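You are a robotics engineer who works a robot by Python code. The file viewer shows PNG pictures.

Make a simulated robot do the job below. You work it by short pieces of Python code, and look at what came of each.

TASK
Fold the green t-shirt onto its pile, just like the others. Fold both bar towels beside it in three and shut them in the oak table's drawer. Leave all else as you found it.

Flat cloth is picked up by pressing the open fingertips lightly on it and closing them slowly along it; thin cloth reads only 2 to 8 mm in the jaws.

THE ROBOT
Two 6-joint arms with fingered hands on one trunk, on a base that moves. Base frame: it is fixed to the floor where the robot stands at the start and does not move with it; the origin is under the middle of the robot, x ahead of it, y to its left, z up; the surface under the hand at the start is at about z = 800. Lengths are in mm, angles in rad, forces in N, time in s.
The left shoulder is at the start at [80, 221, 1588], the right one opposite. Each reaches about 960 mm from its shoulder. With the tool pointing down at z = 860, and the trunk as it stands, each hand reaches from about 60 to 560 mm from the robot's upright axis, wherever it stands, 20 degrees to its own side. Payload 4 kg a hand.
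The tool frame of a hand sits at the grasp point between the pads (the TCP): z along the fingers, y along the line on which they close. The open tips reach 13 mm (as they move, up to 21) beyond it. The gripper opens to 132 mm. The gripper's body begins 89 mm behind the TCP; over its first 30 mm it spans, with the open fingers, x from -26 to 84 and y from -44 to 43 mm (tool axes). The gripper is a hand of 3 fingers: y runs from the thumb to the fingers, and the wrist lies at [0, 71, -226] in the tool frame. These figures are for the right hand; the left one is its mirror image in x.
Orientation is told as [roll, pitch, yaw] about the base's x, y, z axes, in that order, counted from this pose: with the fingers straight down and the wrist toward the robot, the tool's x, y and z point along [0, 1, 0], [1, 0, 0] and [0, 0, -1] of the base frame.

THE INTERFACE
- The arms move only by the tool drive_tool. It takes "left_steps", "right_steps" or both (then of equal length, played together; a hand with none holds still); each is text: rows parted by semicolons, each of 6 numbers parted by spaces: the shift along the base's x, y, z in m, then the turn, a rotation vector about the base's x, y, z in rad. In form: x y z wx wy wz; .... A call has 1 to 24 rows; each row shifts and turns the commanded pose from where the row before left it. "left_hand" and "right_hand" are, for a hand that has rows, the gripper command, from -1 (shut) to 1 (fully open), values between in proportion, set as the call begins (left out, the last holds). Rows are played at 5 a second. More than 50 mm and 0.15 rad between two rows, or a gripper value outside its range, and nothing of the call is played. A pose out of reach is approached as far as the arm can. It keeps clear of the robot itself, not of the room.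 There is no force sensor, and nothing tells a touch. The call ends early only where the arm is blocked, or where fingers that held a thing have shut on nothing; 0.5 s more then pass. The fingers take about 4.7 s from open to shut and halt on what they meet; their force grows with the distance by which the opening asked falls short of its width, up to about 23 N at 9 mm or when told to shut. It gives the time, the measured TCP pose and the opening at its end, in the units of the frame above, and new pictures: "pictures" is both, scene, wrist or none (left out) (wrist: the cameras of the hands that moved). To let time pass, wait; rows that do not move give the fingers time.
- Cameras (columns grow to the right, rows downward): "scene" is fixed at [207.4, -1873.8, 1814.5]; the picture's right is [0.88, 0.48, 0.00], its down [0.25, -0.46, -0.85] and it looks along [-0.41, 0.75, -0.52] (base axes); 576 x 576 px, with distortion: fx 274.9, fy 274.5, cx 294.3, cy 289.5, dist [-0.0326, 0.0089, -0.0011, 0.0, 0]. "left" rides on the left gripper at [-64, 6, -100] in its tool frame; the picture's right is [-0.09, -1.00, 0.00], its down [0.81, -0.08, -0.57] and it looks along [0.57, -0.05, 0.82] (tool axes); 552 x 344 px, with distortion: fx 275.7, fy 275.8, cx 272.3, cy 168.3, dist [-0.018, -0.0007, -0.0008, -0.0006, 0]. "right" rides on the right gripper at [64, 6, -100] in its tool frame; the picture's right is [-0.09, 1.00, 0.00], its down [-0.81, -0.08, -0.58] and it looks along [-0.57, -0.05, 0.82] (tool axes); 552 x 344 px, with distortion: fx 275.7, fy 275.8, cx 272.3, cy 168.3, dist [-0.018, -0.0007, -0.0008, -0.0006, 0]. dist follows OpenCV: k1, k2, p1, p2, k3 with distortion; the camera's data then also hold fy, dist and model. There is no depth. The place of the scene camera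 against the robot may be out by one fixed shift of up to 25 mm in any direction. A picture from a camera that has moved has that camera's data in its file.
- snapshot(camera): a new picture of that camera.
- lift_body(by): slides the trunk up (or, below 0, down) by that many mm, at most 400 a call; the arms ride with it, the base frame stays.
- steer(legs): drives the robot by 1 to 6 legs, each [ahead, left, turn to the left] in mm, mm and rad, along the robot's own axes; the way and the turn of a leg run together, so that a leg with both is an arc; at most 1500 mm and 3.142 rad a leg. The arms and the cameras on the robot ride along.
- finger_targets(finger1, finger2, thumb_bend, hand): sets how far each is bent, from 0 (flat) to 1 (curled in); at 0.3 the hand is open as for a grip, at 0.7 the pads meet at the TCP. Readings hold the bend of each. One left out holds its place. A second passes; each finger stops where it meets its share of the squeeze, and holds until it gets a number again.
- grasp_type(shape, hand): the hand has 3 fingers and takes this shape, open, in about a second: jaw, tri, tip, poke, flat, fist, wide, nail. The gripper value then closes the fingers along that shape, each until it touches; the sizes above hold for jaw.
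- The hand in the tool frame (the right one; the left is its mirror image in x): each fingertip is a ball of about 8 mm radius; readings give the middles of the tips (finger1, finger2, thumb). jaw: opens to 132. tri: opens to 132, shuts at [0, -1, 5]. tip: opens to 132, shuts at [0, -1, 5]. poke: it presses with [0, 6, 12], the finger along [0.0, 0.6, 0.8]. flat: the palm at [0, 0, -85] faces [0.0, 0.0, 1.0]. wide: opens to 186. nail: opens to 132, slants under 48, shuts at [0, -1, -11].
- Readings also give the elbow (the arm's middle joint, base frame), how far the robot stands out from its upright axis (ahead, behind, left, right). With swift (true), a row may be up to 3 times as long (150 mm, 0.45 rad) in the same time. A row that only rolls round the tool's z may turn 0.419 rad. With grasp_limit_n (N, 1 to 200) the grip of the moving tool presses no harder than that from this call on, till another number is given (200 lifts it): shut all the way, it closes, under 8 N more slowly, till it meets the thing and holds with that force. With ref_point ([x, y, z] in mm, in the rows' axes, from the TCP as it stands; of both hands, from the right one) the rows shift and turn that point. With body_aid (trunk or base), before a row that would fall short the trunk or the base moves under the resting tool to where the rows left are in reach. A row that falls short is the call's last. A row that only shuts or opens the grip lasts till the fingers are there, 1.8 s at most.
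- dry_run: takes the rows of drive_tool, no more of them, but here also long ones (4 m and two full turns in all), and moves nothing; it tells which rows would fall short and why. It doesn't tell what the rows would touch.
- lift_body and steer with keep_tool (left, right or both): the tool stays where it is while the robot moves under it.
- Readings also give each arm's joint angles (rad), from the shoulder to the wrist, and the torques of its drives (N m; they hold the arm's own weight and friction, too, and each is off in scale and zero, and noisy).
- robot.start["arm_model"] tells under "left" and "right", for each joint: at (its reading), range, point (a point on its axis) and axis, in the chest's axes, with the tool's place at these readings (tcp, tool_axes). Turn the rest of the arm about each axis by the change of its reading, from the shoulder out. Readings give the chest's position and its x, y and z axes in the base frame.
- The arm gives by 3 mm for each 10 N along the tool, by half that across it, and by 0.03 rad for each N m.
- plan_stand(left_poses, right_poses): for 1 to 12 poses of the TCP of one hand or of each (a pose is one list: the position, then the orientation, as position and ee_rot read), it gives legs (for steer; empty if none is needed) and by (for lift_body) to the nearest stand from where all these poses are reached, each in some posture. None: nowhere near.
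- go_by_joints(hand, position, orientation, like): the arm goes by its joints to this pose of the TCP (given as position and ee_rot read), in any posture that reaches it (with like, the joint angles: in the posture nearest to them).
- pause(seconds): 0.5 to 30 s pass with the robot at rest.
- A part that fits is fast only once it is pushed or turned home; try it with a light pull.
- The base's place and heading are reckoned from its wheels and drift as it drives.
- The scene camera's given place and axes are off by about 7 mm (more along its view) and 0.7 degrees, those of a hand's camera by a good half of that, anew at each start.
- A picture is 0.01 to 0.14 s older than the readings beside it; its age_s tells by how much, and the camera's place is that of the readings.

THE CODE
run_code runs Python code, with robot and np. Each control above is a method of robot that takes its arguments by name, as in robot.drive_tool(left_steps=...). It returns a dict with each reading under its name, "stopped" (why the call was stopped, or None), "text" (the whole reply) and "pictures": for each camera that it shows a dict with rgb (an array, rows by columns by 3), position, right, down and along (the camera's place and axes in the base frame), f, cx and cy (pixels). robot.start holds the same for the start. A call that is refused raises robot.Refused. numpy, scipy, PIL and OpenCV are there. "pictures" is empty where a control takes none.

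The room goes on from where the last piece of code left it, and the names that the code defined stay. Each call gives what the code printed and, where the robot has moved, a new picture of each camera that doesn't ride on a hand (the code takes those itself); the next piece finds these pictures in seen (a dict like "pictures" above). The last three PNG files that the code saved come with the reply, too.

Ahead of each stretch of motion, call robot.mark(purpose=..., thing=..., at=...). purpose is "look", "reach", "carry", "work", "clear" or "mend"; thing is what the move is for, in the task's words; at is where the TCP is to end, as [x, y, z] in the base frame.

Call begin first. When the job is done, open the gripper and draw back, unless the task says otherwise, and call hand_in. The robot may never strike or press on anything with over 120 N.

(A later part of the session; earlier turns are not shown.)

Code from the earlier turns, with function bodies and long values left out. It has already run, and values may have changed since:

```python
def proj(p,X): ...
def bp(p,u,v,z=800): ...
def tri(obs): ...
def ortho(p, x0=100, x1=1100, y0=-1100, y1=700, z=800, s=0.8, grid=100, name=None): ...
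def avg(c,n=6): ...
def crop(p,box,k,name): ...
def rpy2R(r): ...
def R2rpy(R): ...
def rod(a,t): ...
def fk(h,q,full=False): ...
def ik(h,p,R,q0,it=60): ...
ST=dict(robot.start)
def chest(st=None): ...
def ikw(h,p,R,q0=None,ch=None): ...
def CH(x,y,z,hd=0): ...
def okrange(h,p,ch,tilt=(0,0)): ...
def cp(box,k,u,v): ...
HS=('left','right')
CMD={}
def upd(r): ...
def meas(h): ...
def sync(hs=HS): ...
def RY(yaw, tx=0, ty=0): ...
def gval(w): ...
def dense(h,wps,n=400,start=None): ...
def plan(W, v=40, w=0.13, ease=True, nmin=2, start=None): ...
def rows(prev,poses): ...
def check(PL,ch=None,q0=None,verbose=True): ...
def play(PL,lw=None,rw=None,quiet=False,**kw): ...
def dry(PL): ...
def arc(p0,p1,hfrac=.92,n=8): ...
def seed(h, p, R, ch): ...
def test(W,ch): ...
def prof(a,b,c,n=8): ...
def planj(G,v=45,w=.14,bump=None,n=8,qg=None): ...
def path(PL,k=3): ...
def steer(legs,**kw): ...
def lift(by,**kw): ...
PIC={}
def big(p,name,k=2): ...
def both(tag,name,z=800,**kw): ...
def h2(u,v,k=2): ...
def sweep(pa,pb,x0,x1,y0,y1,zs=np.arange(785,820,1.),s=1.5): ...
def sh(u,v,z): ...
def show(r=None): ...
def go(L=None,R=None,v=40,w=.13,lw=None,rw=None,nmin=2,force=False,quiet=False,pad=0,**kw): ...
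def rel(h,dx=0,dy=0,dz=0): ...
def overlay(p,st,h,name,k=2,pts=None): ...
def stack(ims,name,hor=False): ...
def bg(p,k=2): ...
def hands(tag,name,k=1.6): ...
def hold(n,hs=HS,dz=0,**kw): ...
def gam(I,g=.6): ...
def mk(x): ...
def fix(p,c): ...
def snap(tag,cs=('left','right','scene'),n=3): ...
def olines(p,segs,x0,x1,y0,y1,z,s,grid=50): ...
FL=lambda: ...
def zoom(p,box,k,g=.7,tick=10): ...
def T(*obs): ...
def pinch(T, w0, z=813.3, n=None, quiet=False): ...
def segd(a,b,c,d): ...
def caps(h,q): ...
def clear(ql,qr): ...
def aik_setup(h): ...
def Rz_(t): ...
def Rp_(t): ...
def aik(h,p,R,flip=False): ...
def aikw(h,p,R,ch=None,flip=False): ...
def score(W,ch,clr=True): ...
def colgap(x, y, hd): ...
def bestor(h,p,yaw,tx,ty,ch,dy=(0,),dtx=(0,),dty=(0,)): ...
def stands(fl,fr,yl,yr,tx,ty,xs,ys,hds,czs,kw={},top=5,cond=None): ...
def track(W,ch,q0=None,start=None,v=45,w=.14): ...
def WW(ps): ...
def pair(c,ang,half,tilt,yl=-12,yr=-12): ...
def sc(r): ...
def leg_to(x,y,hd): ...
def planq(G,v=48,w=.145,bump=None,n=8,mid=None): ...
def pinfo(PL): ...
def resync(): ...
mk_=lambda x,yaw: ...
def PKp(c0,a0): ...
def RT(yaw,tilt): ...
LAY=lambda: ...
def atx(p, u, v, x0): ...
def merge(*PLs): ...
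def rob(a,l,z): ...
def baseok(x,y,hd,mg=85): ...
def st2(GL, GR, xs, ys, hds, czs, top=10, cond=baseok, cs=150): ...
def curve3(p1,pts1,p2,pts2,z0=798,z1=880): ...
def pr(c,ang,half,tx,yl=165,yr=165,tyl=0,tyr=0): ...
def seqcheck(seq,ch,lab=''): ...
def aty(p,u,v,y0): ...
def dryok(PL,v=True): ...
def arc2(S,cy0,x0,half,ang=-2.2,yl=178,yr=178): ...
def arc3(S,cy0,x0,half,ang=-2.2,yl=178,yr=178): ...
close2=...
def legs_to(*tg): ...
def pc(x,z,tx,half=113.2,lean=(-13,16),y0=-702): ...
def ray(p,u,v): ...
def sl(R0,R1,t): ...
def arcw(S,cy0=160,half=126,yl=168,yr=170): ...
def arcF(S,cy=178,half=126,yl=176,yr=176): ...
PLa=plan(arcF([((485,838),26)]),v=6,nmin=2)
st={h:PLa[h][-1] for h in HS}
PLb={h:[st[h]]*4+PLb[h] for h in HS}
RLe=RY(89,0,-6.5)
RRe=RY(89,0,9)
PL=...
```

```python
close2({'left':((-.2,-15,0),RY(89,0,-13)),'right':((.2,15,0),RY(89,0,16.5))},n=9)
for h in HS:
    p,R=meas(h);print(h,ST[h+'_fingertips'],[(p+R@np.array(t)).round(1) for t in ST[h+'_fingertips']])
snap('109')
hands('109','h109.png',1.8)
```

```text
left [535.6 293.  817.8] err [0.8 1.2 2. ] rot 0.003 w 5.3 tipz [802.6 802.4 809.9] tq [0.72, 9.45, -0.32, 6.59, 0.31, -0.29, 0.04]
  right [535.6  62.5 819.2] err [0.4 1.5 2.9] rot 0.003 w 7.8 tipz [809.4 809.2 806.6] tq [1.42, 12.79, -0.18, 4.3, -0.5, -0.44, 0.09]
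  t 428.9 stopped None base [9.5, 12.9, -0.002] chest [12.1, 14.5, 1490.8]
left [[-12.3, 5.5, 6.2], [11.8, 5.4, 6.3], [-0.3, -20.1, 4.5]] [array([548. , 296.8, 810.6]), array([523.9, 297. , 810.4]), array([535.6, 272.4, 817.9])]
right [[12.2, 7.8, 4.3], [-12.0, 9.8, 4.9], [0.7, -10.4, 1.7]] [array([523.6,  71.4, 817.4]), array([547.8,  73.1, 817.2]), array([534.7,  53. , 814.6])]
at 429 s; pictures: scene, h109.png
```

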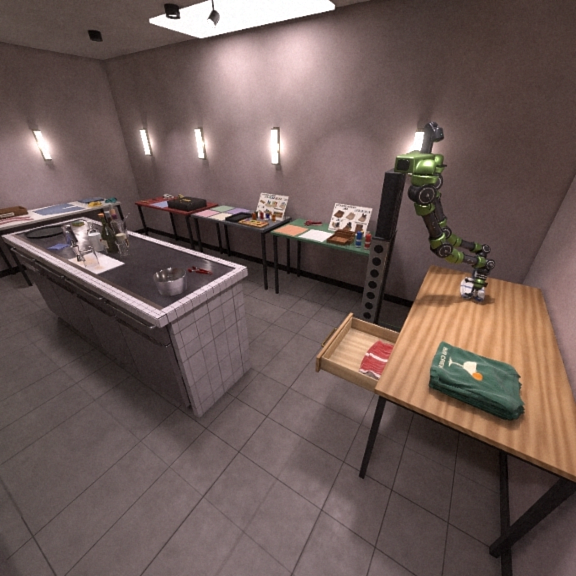

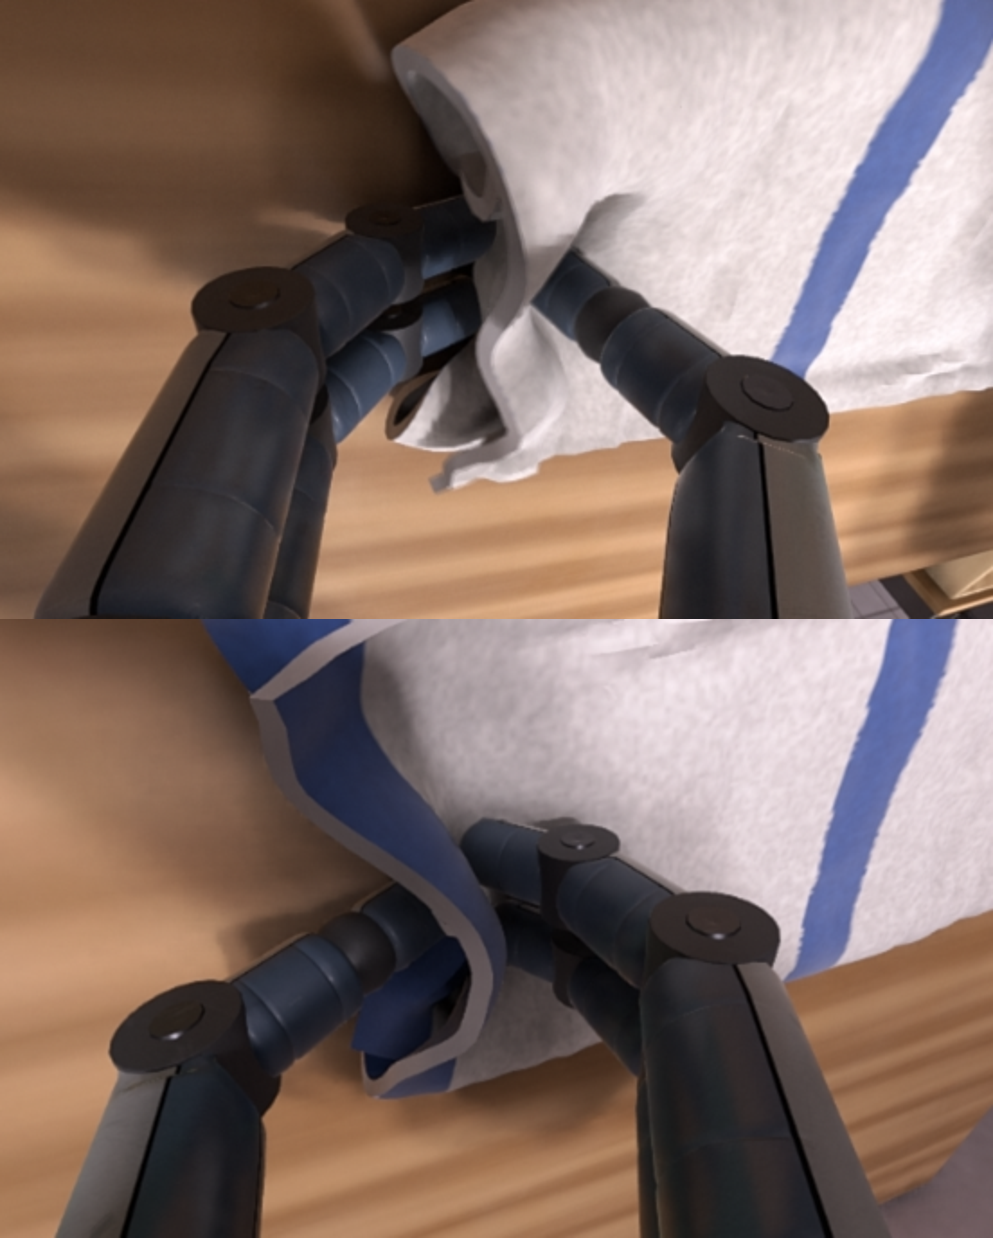

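```python
snap('110',cs=('right','scene'),n=8)
zoom(PIC['110']['right'],(130,90,330,280),6,g=.5).save('z110.png')
zoom(PIC['110']['scene'],(450,275,500,312),18).save('s110.png')
print([k for k in PIC])
```

```text
['0', '1', '2', '3', '4', '5', '6', '7', '8', '9', '10', '11', '12', '13', '14', '15', '16', '17', '18', '19', '20', '21', '22', '23', '24', '25', '26', '27', '28', '29', '30', '31', '32', '33', '34', '35', '36', '37', '38', '39', '40', '41', '42', '43', '44', '45', '46', '47', '48', '49', '50', '51', '52', '53', '54', '55', '56', '57', '58', '59', '60', '61', '62', '63', '64', '65', '66', '67', '68', '69', '70', '71', '72', '73', '74', '75', '76', '77', '78', '79', '80', '81', '82', '83', '84', '85', '86', '87', '88', 't', '89', '90', '91', '92', '93', '94', '95', '96', '97', '98', '99', '100', '101', '102', '103', '104', '105', '106', '107', '108', '109', '110']
at 429 s; pictures: z110.png, s110.png
```

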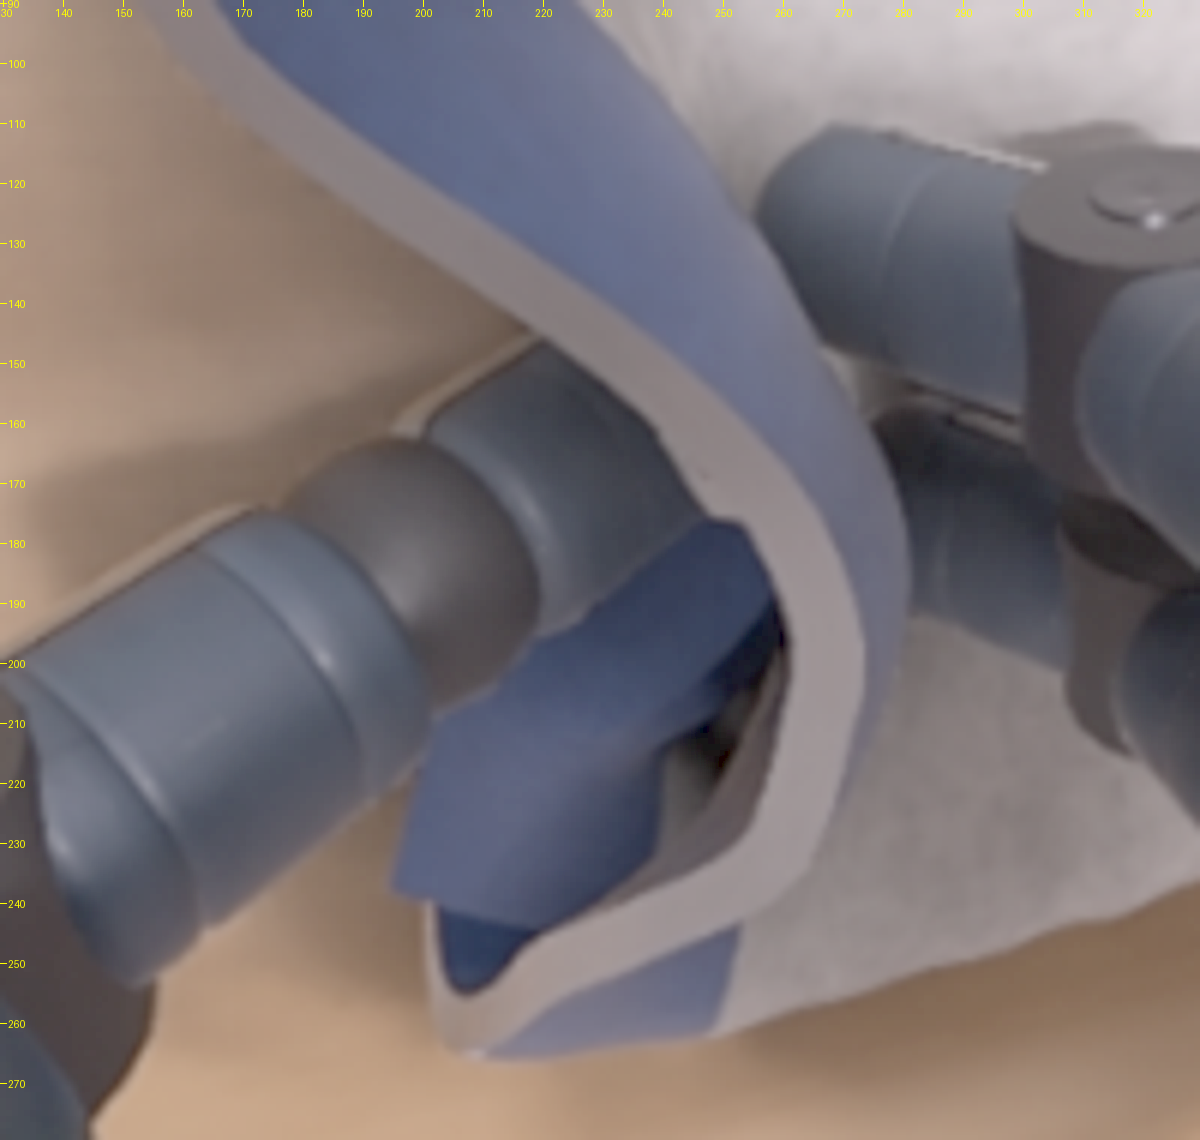

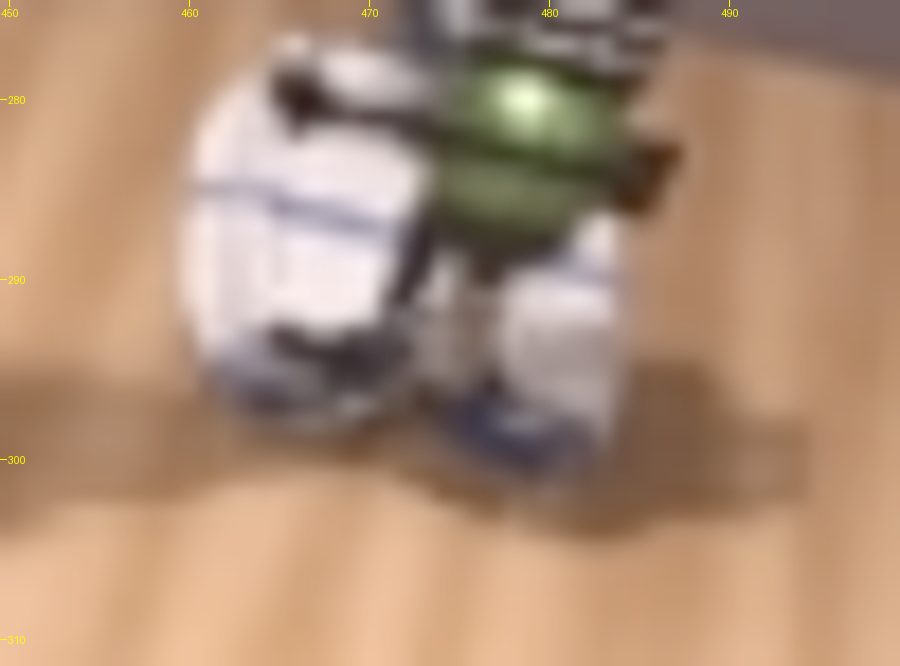

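```python
robot.mark(purpose='carry',thing='white bar towel',at=[-55,-695,698])
go(L=rel('left',0,0,32),R=rel('right',0,0,32),v=12)
print(ST['left_fingertips'],ST['right_fingertips'])
snap('111',n=4)
hands('111','h111.png',1.8)
zoom(PIC['111']['scene'],(450,270,500,312),16).save('s111.png')
```

```text
left [535.  292.9 848.3] err [0.2 1.1 0.5] rot 0.002 w 6.1 tipz [833.1 833.7 840.8] tq [0.97, 11.12, -0.25, 8.64, 0.85, -0.73, 0.06]
  right [534.4  61.5 848.9] err [-0.8  0.5  0.6] rot 0.005 w 7.7 tipz [838.6 838.9 836.4] tq [0.71, 15.75, -0.25, 6.78, -0.29, -0.31, 0.08]
  t 430.5 stopped None base [9.4, 12.9, -0.002] chest [13.1, 14.3, 1490.8]
[[-12.3, 5.5, 6.2], [12.3, 3.6, 5.9], [0.0, -19.4, 4.0]] [[12.5, 6.4, 4.4], [-12.0, 9.8, 4.9], [0.7, -10.4, 1.7]]
at 430 s; pictures: scene, h111.png, s111.png
```

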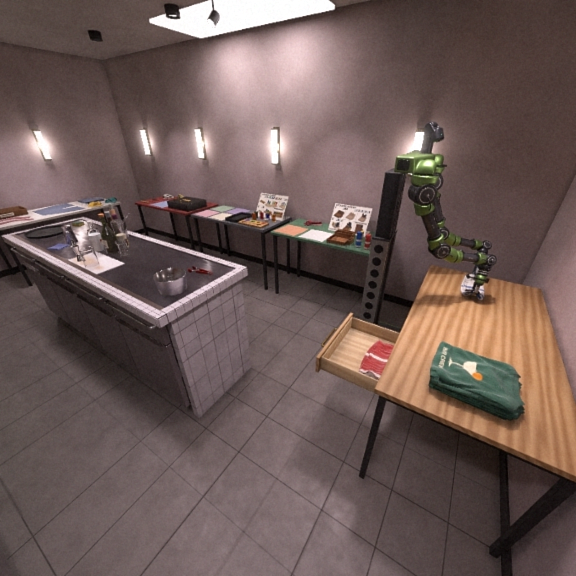

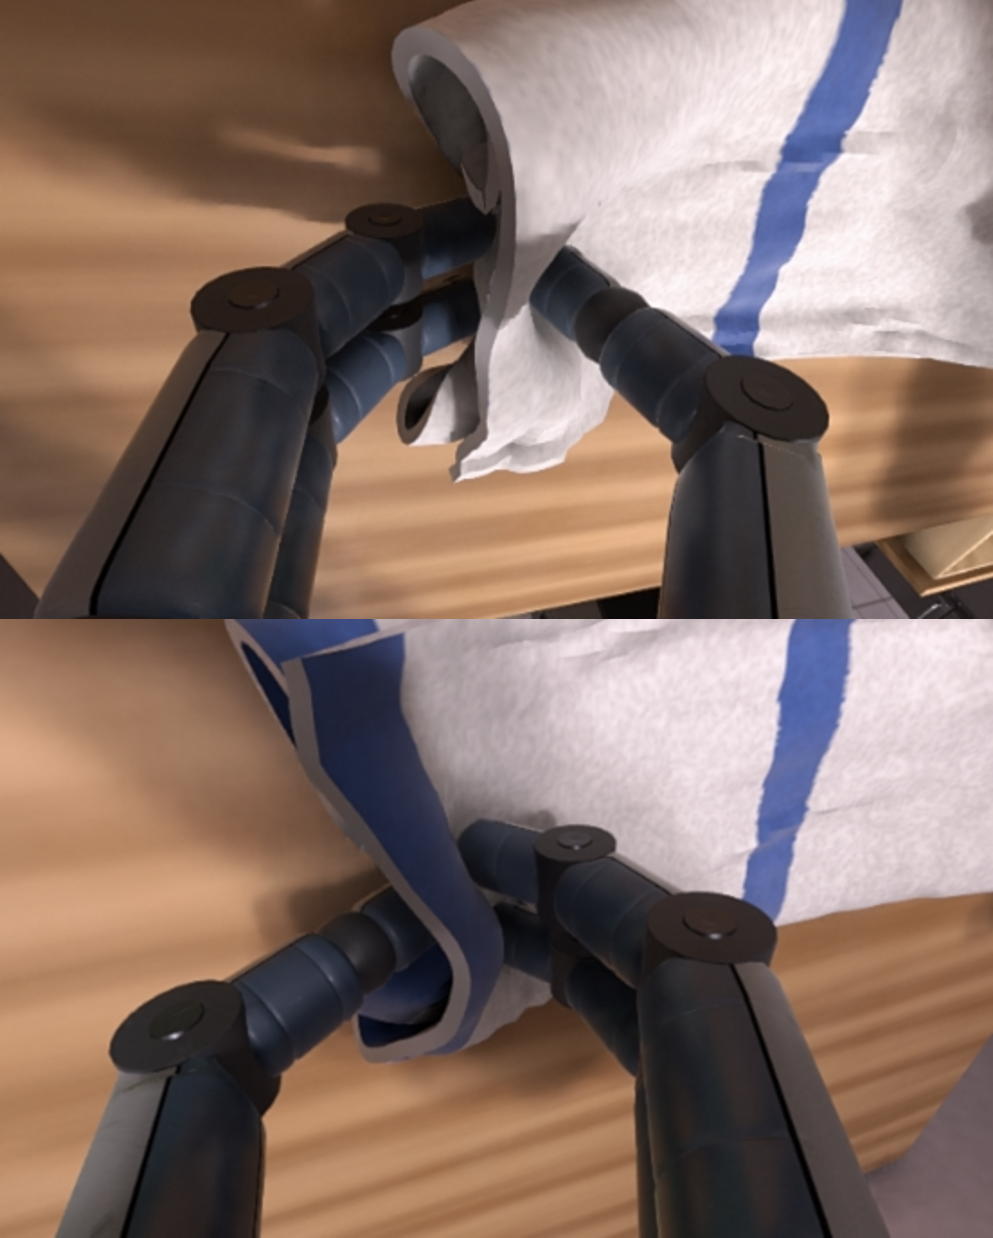

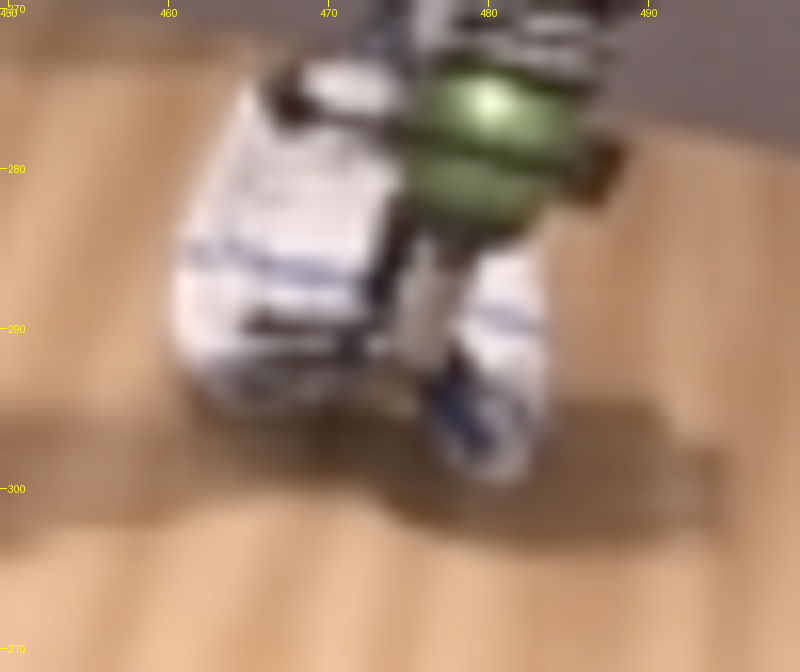

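```python
go(L=rel('left',0,0,77),R=rel('right',0,0,77),v=22)
print({k:v for k,v in ST.items() if 'stand' in k or 'out' in k or 'robot' in k})
snap('112',n=4)
hands('112','h112.png',1.5)
zoom(PIC['112']['scene'],(445,250,505,312),12).save('s112.png')
ortho(PIC['112']['scene'],-1500,400,-1400,500,0,.5,100,'o112.png')
```

```text
left [534.7 292.  925.5] err [-0.1  0.2  0.7] rot 0.004 w 6.1 tipz [910.3 910.9 917.9] tq [0.7, 10.74, -0.2, 9.01, 0.85, -0.55, -0.03]
  right [534.7  61.5 925.8] err [-0.5  0.5  0.5] rot 0.005 w 7.7 tipz [915.5 915.8 913.3] tq [1.41, 15.92, -0.1, 7.04, -0.33, -0.27, 0.01]
  t 432.1 stopped None base [9.5, 12.9, -0.002] chest [13.0, 14.2, 1490.8]
{'robot x, y, heading': [9.5, 12.9, -0.002], 'stands out': [610.0, 290.0, 460.0, 320.0], "left joints allow a turn about the tool's z of": [0.0, -1.571], "right joints allow a turn about the tool's z of": [0.175, -1.92], 'right hand out of reach, approached as far as the arm can': 'row 3 (row 3: the arm would meet the other arm; short by 4.0 mm and 0.0 rad)', 'left hand out of reach, approached as far as the arm can': "row 16 (row 16: the arm would meet the robot's body; short by 27.0 mm and 0.017 rad)"}
at 432 s; pictures: scene, h112.png, s112.png, o112.png
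```

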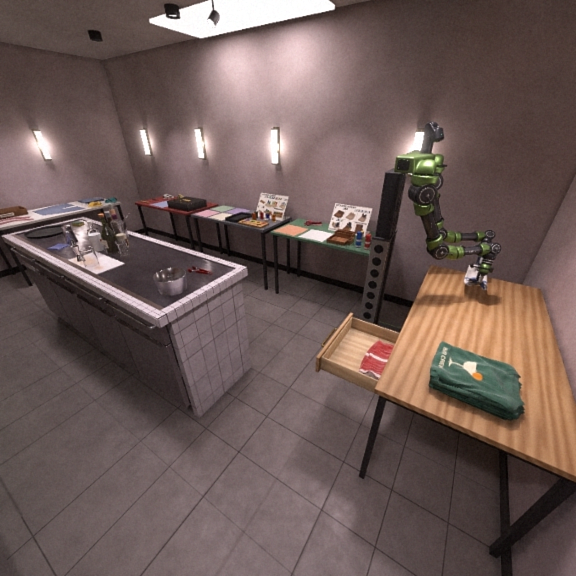

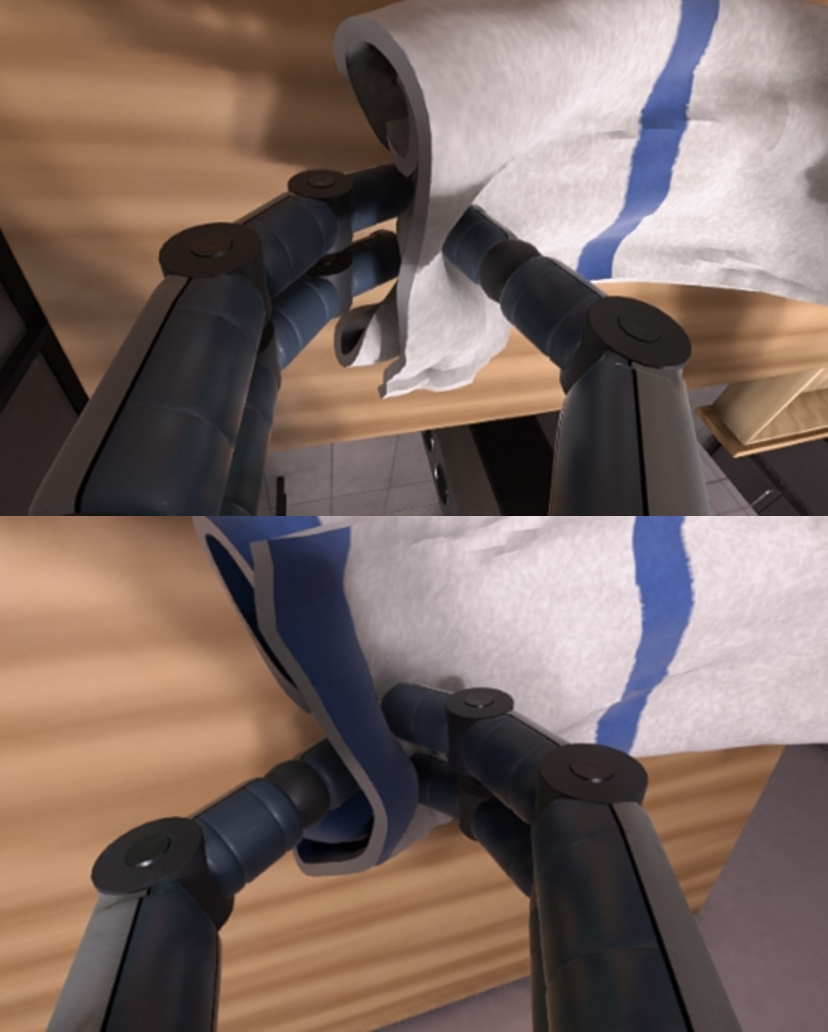

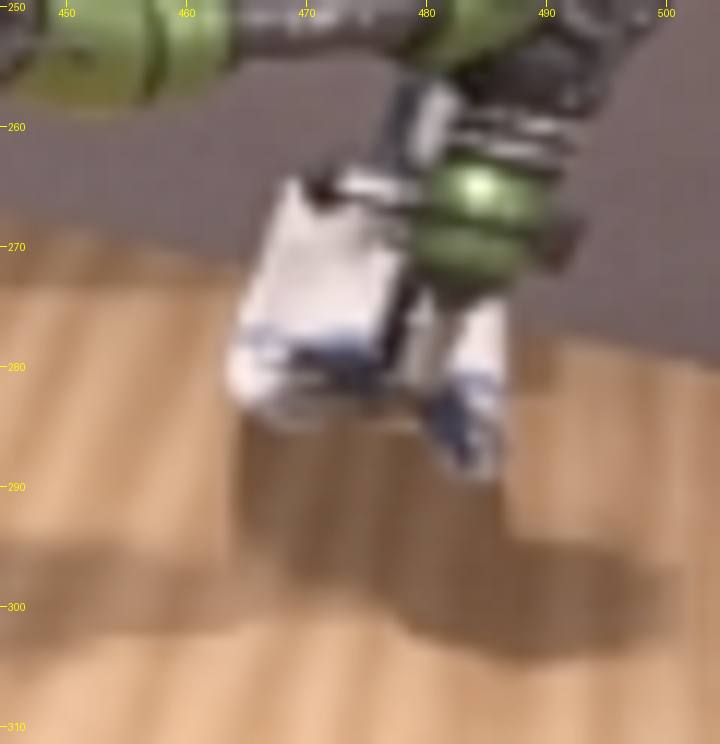

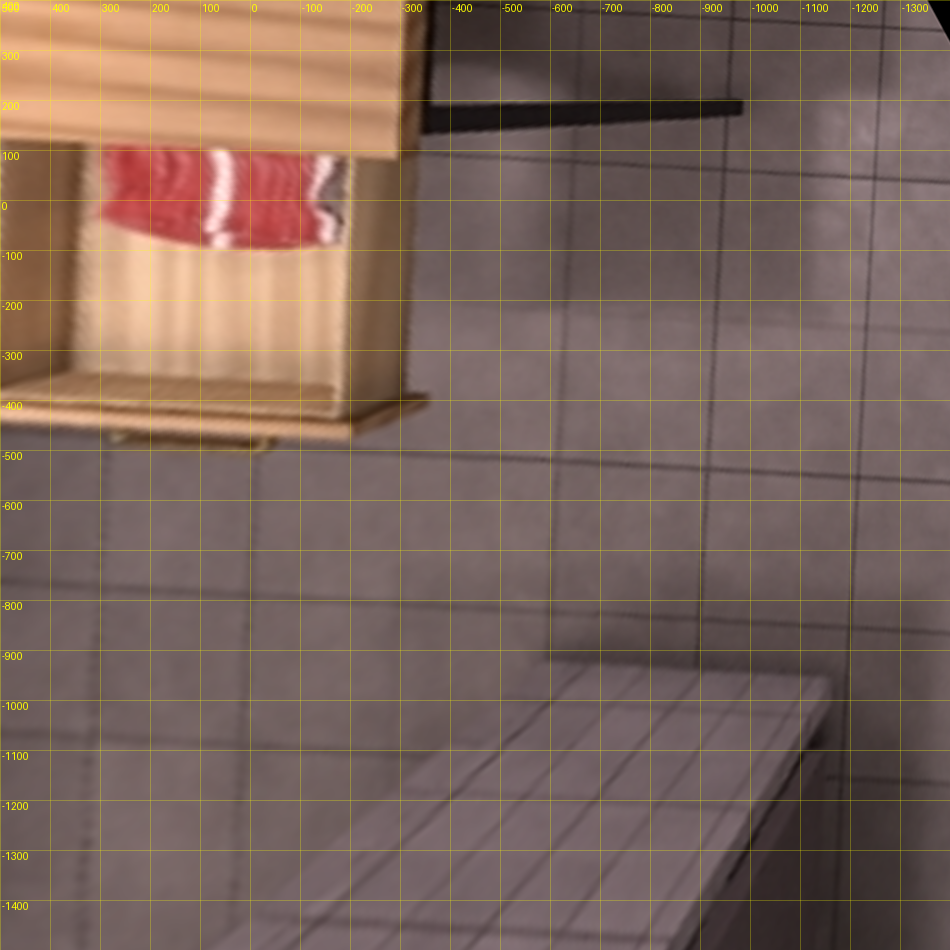

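```python
def emu(pose,bx,by,hd,chz):
    # pose as it would be relative to the robot now
    p,R=pose;b=ST['robot x, y, heading'];Z=Rz_(b[2]-np.radians(hd))
    q=Z@(np.array(p,float)-[bx,by,0])+[b[0],b[1],0];q[2]+=chest()[0][2]-chz
    return (q,Z@R)
Zd=Rz_(np.radians(-2.7))
for bx,by,chz in ((-500,-700,1400),(-500,-700,1350),(-480,-700,1350),(-480,-640,1350),(-480,-760,1350),(-450,-700,1350)):
    seq=[pc(-55,z,0,115.3) for z in (840,760,698)]
    park=((-80,-480,880),Zd@RY(89,0,0))
    seq+=[(park,((x,-735-(x+200)*.047,z),Zd@RY(89,tx,0))) for x,z,tx in ((-215,820,0),(-200,745,8),(-30,745,20),(146,745,35))]
    seqcheck(seq,CH(bx,by,chz,np.radians(-2.7)),str((bx,by,chz)))
    PL=plan(WW([(emu(a,bx,by,-2.7,chz),emu(b,bx,by,-2.7,chz)) for a,b in seq]))
    print(dryok(PL))
```

```text
(-500, -700, 1400)  (0.24 0.05 171) (0.38 0.26 171) (0.50 0.44 171) (-0.01 -0.26 126) (-0.01 -0.01 137) (-0.01 0.29 90) (-0.01 0.16 124)
['right hand would fall short: row 12, 13, 14, 15 (row 12: joint 5 at its end (1 is at the shoulder); short by 30.0 mm and 0.035 rad; another posture of the arm reaches the last pose; with body_aid the robot looks for a place from w']
False
(-500, -700, 1350)  (0.16 -0.08 171) (0.29 0.13 171) (0.40 0.30 171) (-0.11 -0.38 126) (-0.11 -0.13 127) (-0.11 0.18 89) (-0.11 0.48 125)
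['left hand would fall short: row 13, 14, 15, 16, 17, 18, 19, 20, 21, 22, 23, 24 (row 13: joint 5 at its end (1 is at the shoulder); short by 35.0 mm and 0.035 rad; no clear posture reaches the last pose from here; it does with the ', 'right hand would fall short: row 3, 4, 5, 11, 12, 13, 14, 15, 16, 17 (row 3: joint 5 at its end (1 is at the shoulder); short by 21.0 mm and 0.0 rad; another posture of the arm reaches the last pose; with body_aid the robot looks ']
False
(-480, -700, 1350)  (0.15 -0.09 171) (0.29 0.12 171) (0.40 0.29 171) (-0.12 -0.41 123) (-0.12 -0.16 124) (-0.12 0.15 90) (-0.12 0.53 125)
['left hand would fall short: row 13, 14, 15, 16, 17, 18, 19, 20, 21, 22, 23, 24 (row 13: joint 5 at its end (1 is at the shoulder); short by 47.0 mm and 0.07 rad; no clear posture reaches the last pose from here; it does with the b', 'right hand would fall short: row 3, 4, 5, 11, 12, 13, 14, 15, 16, 17 (row 3: joint 5 at its end (1 is at the shoulder); short by 20.0 mm and 0.0 rad; another posture of the arm reaches the last pose; with body_aid the robot looks ']
False
(-480, -640, 1350)  (0.29 -0.03 171) (0.43 0.18 171) (0.54 0.35 171) (-0.00 -0.33 136) (-0.00 -0.07 138) (-0.00 0.23 90) (-0.00 0.59 123)
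['right hand would fall short: row 4, 5, 6, 12, 13, 14, 15, 16 (row 4: joint 5 at its end (1 is at the shoulder); short by 78.0 mm and 0.0 rad; another posture of the arm reaches the last pose; with body_aid the robot looks for a pl']
False
(-480, -760, 1350)  (0.02 -0.14 171) (0.16 0.07 171) (0.27 0.24 171) (-0.23 -0.45 89) (-0.23 -0.20 84) (-0.23 0.10 89) (-0.23 0.37 126)
['left hand would fall short: row 11, 12, 13, 14, 15, 16, 17, 18, 19, 20, 21, 22, 23, 24 (row 11: joint 5 at its end (1 is at the shoulder); short by 21.0 mm and 0.017 rad; no clear posture reaches the last pose from here; it does w', 'right hand would fall short: row 3, 4, 5, 10, 11, 12, 13, 14, 15, 16, 17, 18 (row 3: joint 5 at its end (1 is at the shoulder); short by 36.0 mm and 0.0 rad; another posture of the arm reaches the last pose; with body_aid the robo']
False
(-450, -700, 1350)  (0.15 -0.11 171) (0.29 0.10 171) (0.40 0.27 171) (-0.14 -0.44 119) (-0.14 -0.19 119) (-0.14 0.11 90) (-0.14 0.48 126)
['left hand would fall short: row 13, 14, 15, 16, 17, 18, 19, 20, 21, 22, 23, 24 (row 13: joint 5 at its end (1 is at the shoulder); short by 46.0 mm and 0.035 rad; no clear posture reaches the last pose from here; it does with the ', 'right hand would fall short: row 3, 4, 5, 6, 11, 12, 13, 14, 15, 16, 17 (row 3: joint 5 at its end (1 is at the shoulder); short by 25.0 mm and 0.0 rad; another posture of the arm reaches the last pose; with body_aid the robot loo']
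False
at 432 s; pictures: scene
```

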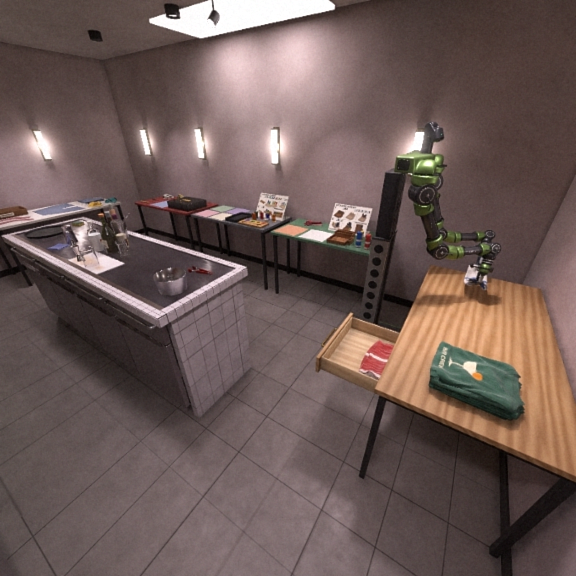

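```python
hd=np.radians(-2.7)
for chz in (1490,1450,1410):
  for bx,by in ((-500,-700),(-500,-620),(-500,-560),(-450,-620),(-420,-620)):
    ch=CH(bx,by,chz,hd)
    m=[(round(aikw('left',*a,ch)[1],2),round(aikw('right',*b,ch)[1],2)) for a,b in [pc(-55,z,0,115.3) for z in (860,800,698)]]
    best=[]
    for x,z,txs in ((-205,815,(0,15,30)),(-195,745,(0,15,30)),(0,745,(15,30,45)),(146,745,(30,45,60))):
        best.append([round(aikw('right',(x,-740,z),Zd@RY(89,tx,0),ch)[1],2) for tx in txs])
    print(chz,(bx,by),m,best)
```

```text
1490 (-500, -700) [(np.float64(0.36), np.float64(0.24)), (np.float64(0.48), np.float64(0.4)), (np.float64(0.19), np.float64(0.34))] [[np.float64(0.0), np.float64(0.07), np.float64(0.11)], [np.float64(0.21), np.float64(0.27), np.float64(0.3)], [np.float64(0.16), np.float64(0.26), np.float64(0.16)], [np.float64(-0.54), np.float64(-0.54), np.float64(-0.72)]]
1490 (-500, -620) [(np.float64(0.54), np.float64(0.31)), (np.float64(0.65), np.float64(0.48)), (np.float64(0.17), np.float64(0.43))] [[np.float64(0.1), np.float64(0.2), np.float64(0.24)], [np.float64(0.29), np.float64(0.38), np.float64(0.42)], [np.float64(0.42), np.float64(0.51), np.float64(0.42)], [np.float64(-0.31), np.float64(-0.3), np.float64(-0.49)]]
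1490 (-500, -560) [(np.float64(0.66), np.float64(0.38)), (np.float64(0.77), np.float64(0.54)), (np.float64(0.09), np.float64(0.44))] [[np.float64(0.22), np.float64(0.34), np.float64(0.41)], [np.float64(0.39), np.float64(0.51), np.float64(0.52)], [np.float64(0.55), np.float64(0.65), np.float64(0.55)], [np.float64(-0.19), np.float64(-0.18), np.float64(-0.37)]]
1490 (-450, -620) [(np.float64(0.56), np.float64(0.31)), (np.float64(0.66), np.float64(0.47)), (np.float64(0.42), np.float64(0.69))] [[np.float64(0.06), np.float64(0.13), np.float64(0.13)], [np.float64(0.25), np.float64(0.31), np.float64(0.31)], [np.float64(0.54), np.float64(0.64), np.float64(0.6)], [np.float64(-0.0), np.float64(-0.03), np.float64(-0.25)]]
1490 (-420, -620) [(np.float64(0.58), np.float64(0.31)), (np.float64(0.68), np.float64(0.47)), (np.float64(0.56), np.float64(0.75))] [[np.float64(0.03), np.float64(0.08), np.float64(0.05)], [np.float64(0.22), np.float64(0.27), np.float64(0.24)], [np.float64(0.5), np.float64(0.6), np.float64(0.65)], [np.float64(0.17), np.float64(0.12), np.float64(-0.12)]]
1450 (-500, -700) [(np.float64(0.29), np.float64(0.13)), (np.float64(0.4), np.float64(0.29)), (np.float64(0.53), np.float64(0.59))] [[np.float64(-0.1), np.float64(-0.02), np.float64(0.02)], [np.float64(0.09), np.float64(0.16), np.float64(0.2)], [np.float64(0.43), np.float64(0.52), np.float64(0.49)], [np.float64(-0.26), np.float64(-0.24), np.float64(-0.4)]]
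1450 (-500, -620) [(np.float64(0.47), np.float64(0.21)), (np.float64(0.57), np.float64(0.37)), (np.float64(0.51), np.float64(0.66))] [[np.float64(0.0), np.float64(0.11), np.float64(0.16)], [np.float64(0.18), np.float64(0.28), np.float64(0.33)], [np.float64(0.49), np.float64(0.61), np.float64(0.71)], [np.float64(-0.02), np.float64(0.01), np.float64(-0.16)]]
1450 (-500, -560) [(np.float64(0.59), np.float64(0.27)), (np.float64(0.7), np.float64(0.43)), (np.float64(0.43), np.float64(0.72))] [[np.float64(0.12), np.float64(0.26), np.float64(0.33)], [np.float64(0.29), np.float64(0.42), np.float64(0.49)], [np.float64(0.57), np.float64(0.72), np.float64(0.84)], [np.float64(0.11), np.float64(0.13), np.float64(-0.04)]]
1450 (-450, -620) [(np.float64(0.49), np.float64(0.2)), (np.float64(0.59), np.float64(0.36)), (np.float64(0.77), np.float64(0.64))] [[np.float64(-0.04), np.float64(0.03), np.float64(0.04)], [np.float64(0.14), np.float64(0.21), np.float64(0.22)], [np.float64(0.44), np.float64(0.55), np.float64(0.63)], [np.float64(0.3), np.float64(0.29), np.float64(0.09)]]
1450 (-420, -620) [(np.float64(0.51), np.float64(0.2)), (np.float64(0.61), np.float64(0.36)), (np.float64(0.79), np.float64(0.64))] [[np.float64(-0.07), np.float64(-0.02), np.float64(-0.04)], [np.float64(0.12), np.float64(0.17), np.float64(0.15)], [np.float64(0.4), np.float64(0.51), np.float64(0.58)], [np.float64(0.48), np.float64(0.45), np.float64(0.23)]]
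1410 (-500, -700) [(np.float64(0.22), np.float64(0.02)), (np.float64(0.33), np.float64(0.18)), (np.float64(0.52), np.float64(0.47))] [[np.float64(-0.2), np.float64(-0.12), np.float64(-0.06)], [np.float64(-0.01), np.float64(0.06), np.float64(0.11)], [np.float64(0.32), np.float64(0.42), np.float64(0.5)], [np.float64(0.01), np.float64(0.05), np.float64(-0.09)]]
1410 (-500, -620) [(np.float64(0.4), np.float64(0.1)), (np.float64(0.5), np.float64(0.26)), (np.float64(0.69), np.float64(0.54))] [[np.float64(-0.09), np.float64(0.02), np.float64(0.08)], [np.float64(0.08), np.float64(0.19), np.float64(0.24)], [np.float64(0.39), np.float64(0.53), np.float64(0.64)], [np.float64(0.26), np.float64(0.31), np.float64(0.16)]]
1410 (-500, -560) [(np.float64(0.52), np.float64(0.17)), (np.float64(0.63), np.float64(0.33)), (np.float64(0.75), np.float64(0.6))] [[np.float64(0.03), np.float64(0.17), np.float64(0.26)], [np.float64(0.2), np.float64(0.33), np.float64(0.41)], [np.float64(0.48), np.float64(0.64), np.float64(0.78)], [np.float64(0.39), np.float64(0.44), np.float64(0.29)]]
1410 (-450, -620) [(np.float64(0.41), np.float64(0.09)), (np.float64(0.52), np.float64(0.25)), (np.float64(0.7), np.float64(0.53))] [[np.float64(-0.14), np.float64(-0.06), np.float64(-0.05)], [np.float64(0.04), np.float64(0.12), np.float64(0.13)], [np.float64(0.34), np.float64(0.47), np.float64(0.56)], [np.float64(0.59), np.float64(0.61), np.float64(0.42)]]
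1410 (-420, -620) [(np.float64(0.43), np.float64(0.09)), (np.float64(0.54), np.float64(0.26)), (np.float64(0.72), np.float64(0.53))] [[np.float64(-0.17), np.float64(-0.11), np.float64(-0.13)], [np.float64(0.02), np.float64(0.07), np.float64(0.05)], [np.float64(0.31), np.float64(0.43), np.float64(0.51)], [np.float64(0.61), np.float64(0.72), np.float64(0.57)]]
at 432 s; pictures: none, as the robot has not moved
```

```python
for bx,by,chz in ((-475,-570,1450),(-490,-560,1440),(-490,-590,1440),(-460,-580,1450)):
    seq=[pc(-55,z,0,115.3) for z in (860,760,698,800)]
    park=((-60,-400,880),Zd@RY(89,0,0))
    seq+=[(park,((x,-735-(x+200)*.047,z),Zd@RY(89,tx,0))) for x,z,tx in ((-215,815,15),(-200,745,20),(-30,745,28),(146,745,35))]
    seqcheck(seq,CH(bx,by,chz,np.radians(-2.7)),str((bx,by,chz)))
    PL=plan(WW([(emu(a,bx,by,-2.7,chz),emu(b,bx,by,-2.7,chz)) for a,b in seq]))
    print(dryok(PL))
```

```text
(-475, -570, 1450)  (0.58 0.26 171) (0.76 0.53 171) (0.58 0.70 171) (0.69 0.42 171) (0.20 0.17 226) (0.20 0.36 241) (0.20 0.64 177) (0.20 0.30 188)
True
(-490, -560, 1440)  (0.58 0.25 171) (0.76 0.51 171) (0.56 0.69 171) (0.69 0.41 171) (0.20 0.20 232) (0.20 0.40 241) (0.20 0.65 177) (0.20 0.30 187)
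True
(-490, -590, 1440)  (0.52 0.21 171) (0.70 0.48 171) (0.61 0.66 171) (0.62 0.37 171) (0.14 0.11 211) (0.14 0.31 229) (0.14 0.59 177) (0.14 0.24 188)
True
(-460, -580, 1450)  (0.57 0.25 171) (0.75 0.52 171) (0.67 0.69 171) (0.68 0.41 171) (0.18 0.12 217) (0.18 0.31 237) (0.18 0.60 177) (0.18 0.38 188)
True
at 432 s; pictures: scene
```

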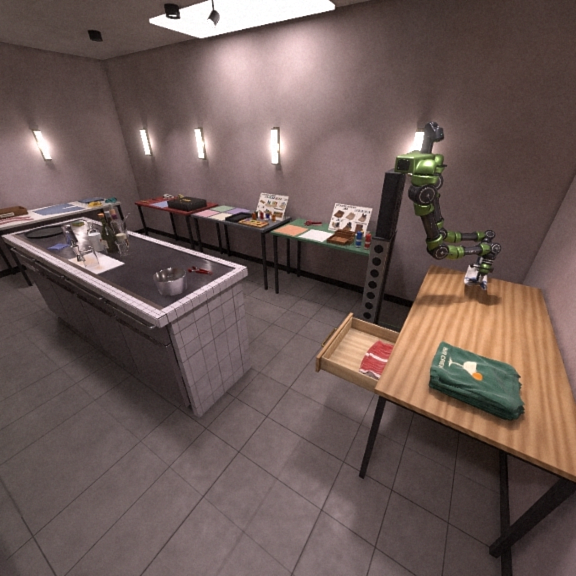

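```python
steer(legs_to((-300,-260,-1.3),(-478,-565,-2.7)))
lift(-42)
a,b=pc(-52,835,0,115.3,lean=(-13,16.5))
mid=[((CMD[h][0]+g[0])/2+[0,0,15],g[1]) for h,g in zip(HS,(a,b))]
PL=plan({'left':[mid[0],a],'right':[mid[1],b]},v=32)
check(PL);pinfo(PL);assert dryok(PL)
print(ST['left_fingertips'],ST['right_fingertips'])
play(PL)
snap('113',n=4)
hands('113','h113.png',1.8)
zoom(PIC['113']['scene'],(290,250,420,400),7).save('s113.png')
```

```text
left [  54.5 -319.1  925.9] err [0. 0. 0.] rot 0.000 w 6.1 tipz [910.7 911.3 918.3] tq [1.21, 10.83, -0.41, 8.14, 0.68, -0.34, -0.07]
  right [  43.1 -550.2  925.8] err [0. 0. 0.] rot 0.000 w 7.5 tipz [915.5 915.8 913.3] tq [0.29, 16.9, -0.06, 6.79, -0.21, -0.11, 0.14]
  t 437.1 stopped None base [-484.2, -572.2, -0.046] chest [-480.2, -572.5, 1490.8]
  left [  54.7 -319.   884. ] err [0. 0. 0.] rot 0.000 w 6.1 tipz [868.8 869.4 876.5] tq [1.18, 10.62, -0.24, 8.85, 0.63, -0.34, -0.09]
  right [  43.1 -549.5  883.9] err [0. 0. 0.] rot 0.000 w 7.5 tipz [873.6 873.9 871.4] tq [0.51, 16.75, 0.07, 6.69, -0.26, -0.3, 0.16]
  t 438.3 stopped None base [-484.2, -572.2, -0.046] chest [-480.0, -571.4, 1449.3]
  left rows 11 worst 0.0mm 0.000rad @2 maxstep 0.08 margin 0.09 (5, 0) q [-0.24 -0.03  0.    1.61  0.91 -1.39  1.72]
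  right rows 11 worst 0.0mm 0.000rad @2 maxstep 0.08 margin 0.09 (5, 2) q [-0.02 -0.06  0.    1.74 -0.41 -1.68 -1.59]
clear 172 lowest body {'left': 889, 'right': 886} tcp zmin {'left': 835, 'right': 835} xmax {'left': 51, 'right': 39}
[[-12.3, 5.5, 6.2], [12.3, 3.6, 5.9], [0.0, -19.4, 4.0]] [[12.5, 6.4, 4.4], [-12.0, 9.8, 4.9], [0.7, -10.4, 1.7]]
  left [ -46.8 -580.   834.5] err [-0.23 -0.32 -0.5 ] rot 0.006 w 6.1 tipz [819.3 819.9 826.9] tq [0.79, 6.29, 0.05, 9.52, 0.88, -0.04, -0.09]
  right [ -57.2 -810.6  834.8] err [ 0.23 -0.57 -0.2 ] rot 0.003 w 7.5 tipz [824.5 824.8 822.2] tq [1.37, 7.73, -0.16, 7.21, -0.41, 0.01, 0.13]
  t 441.0 stopped None base [-484.2, -572.2, -0.046] chest [-481.0, -573.0, 1449.3]
at 441 s; pictures: scene, h113.png, s113.png
```

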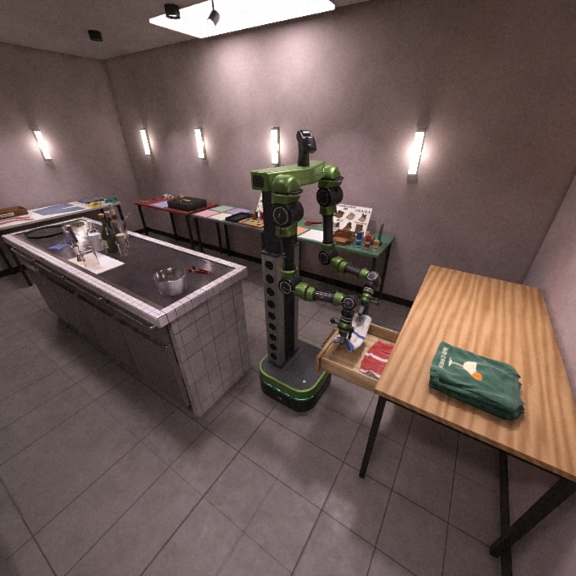

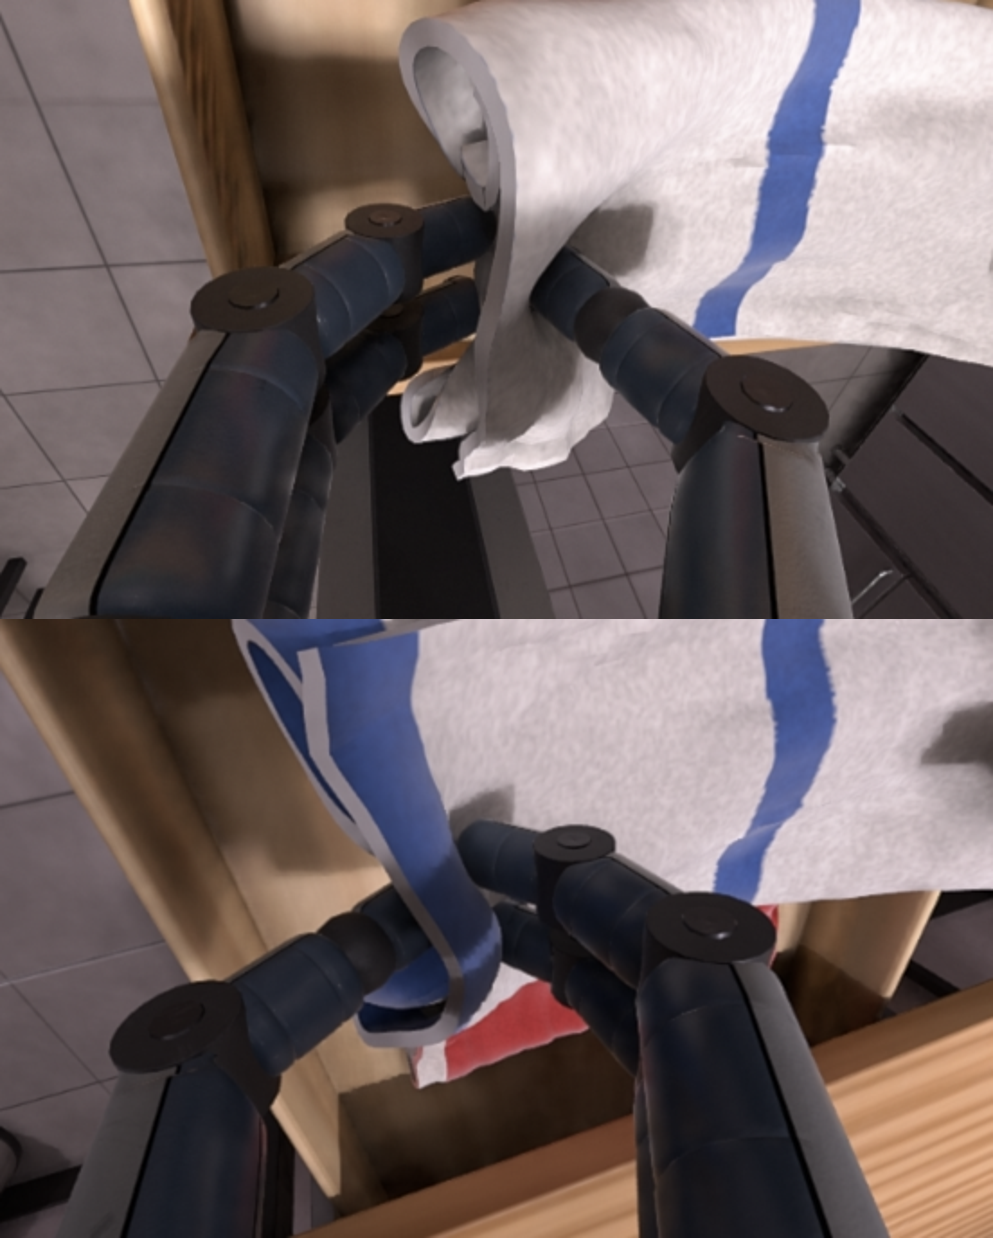

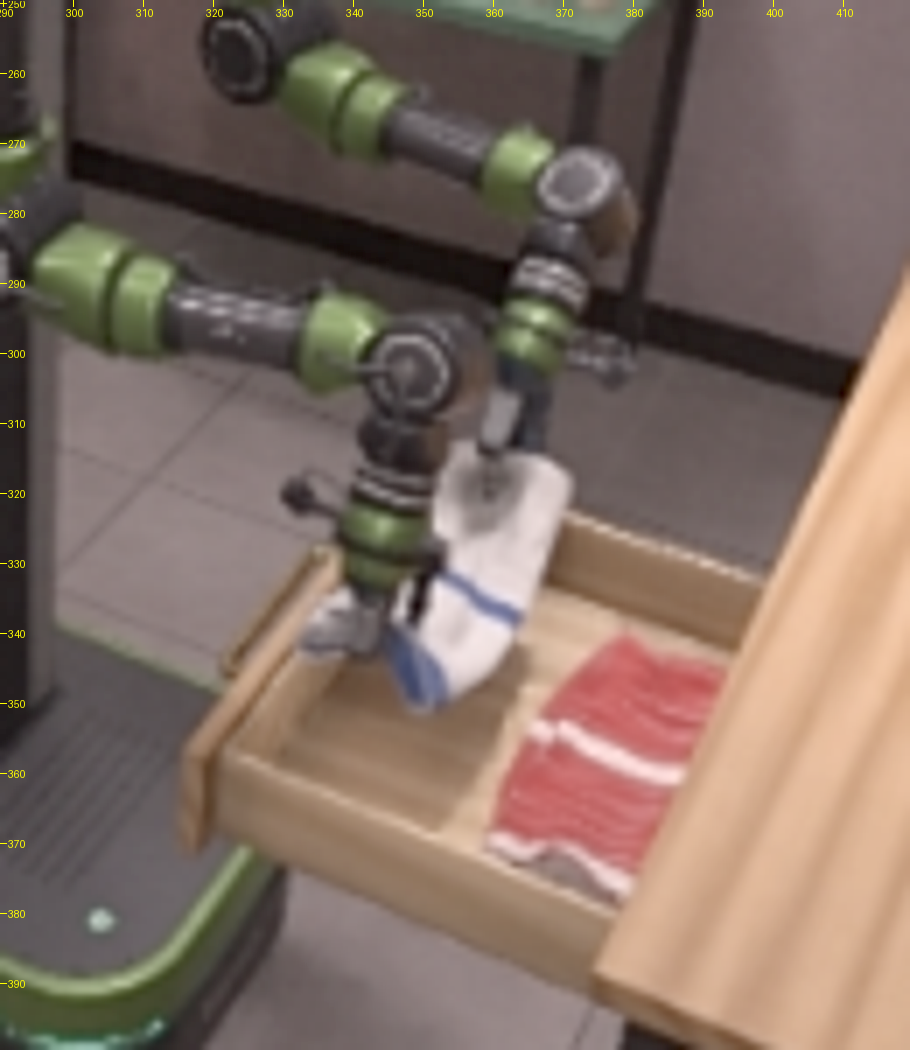

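```python
stack([ortho(PIC['113']['left'],-220,240,-980,-420,754,1.4,20),ortho(PIC['113']['right'],-220,240,-980,-420,754,1.4,20)],'o113a.png',hor=True)
stack([ortho(PIC['113']['right'],-220,240,-980,-420,802,1.4,20),ortho(PIC['113']['right'],-220,240,-980,-420,676,1.4,20)],'o113b.png',hor=True)
stack([ortho(PIC['113']['scene'],-220,240,-980,-420,754,1.4,20),ortho(PIC['113']['scene'],-220,240,-980,-420,676,1.4,20)],'o113c.png',hor=True)
```

```text
at 441 s; pictures: o113a.png, o113b.png, o113c.png
```

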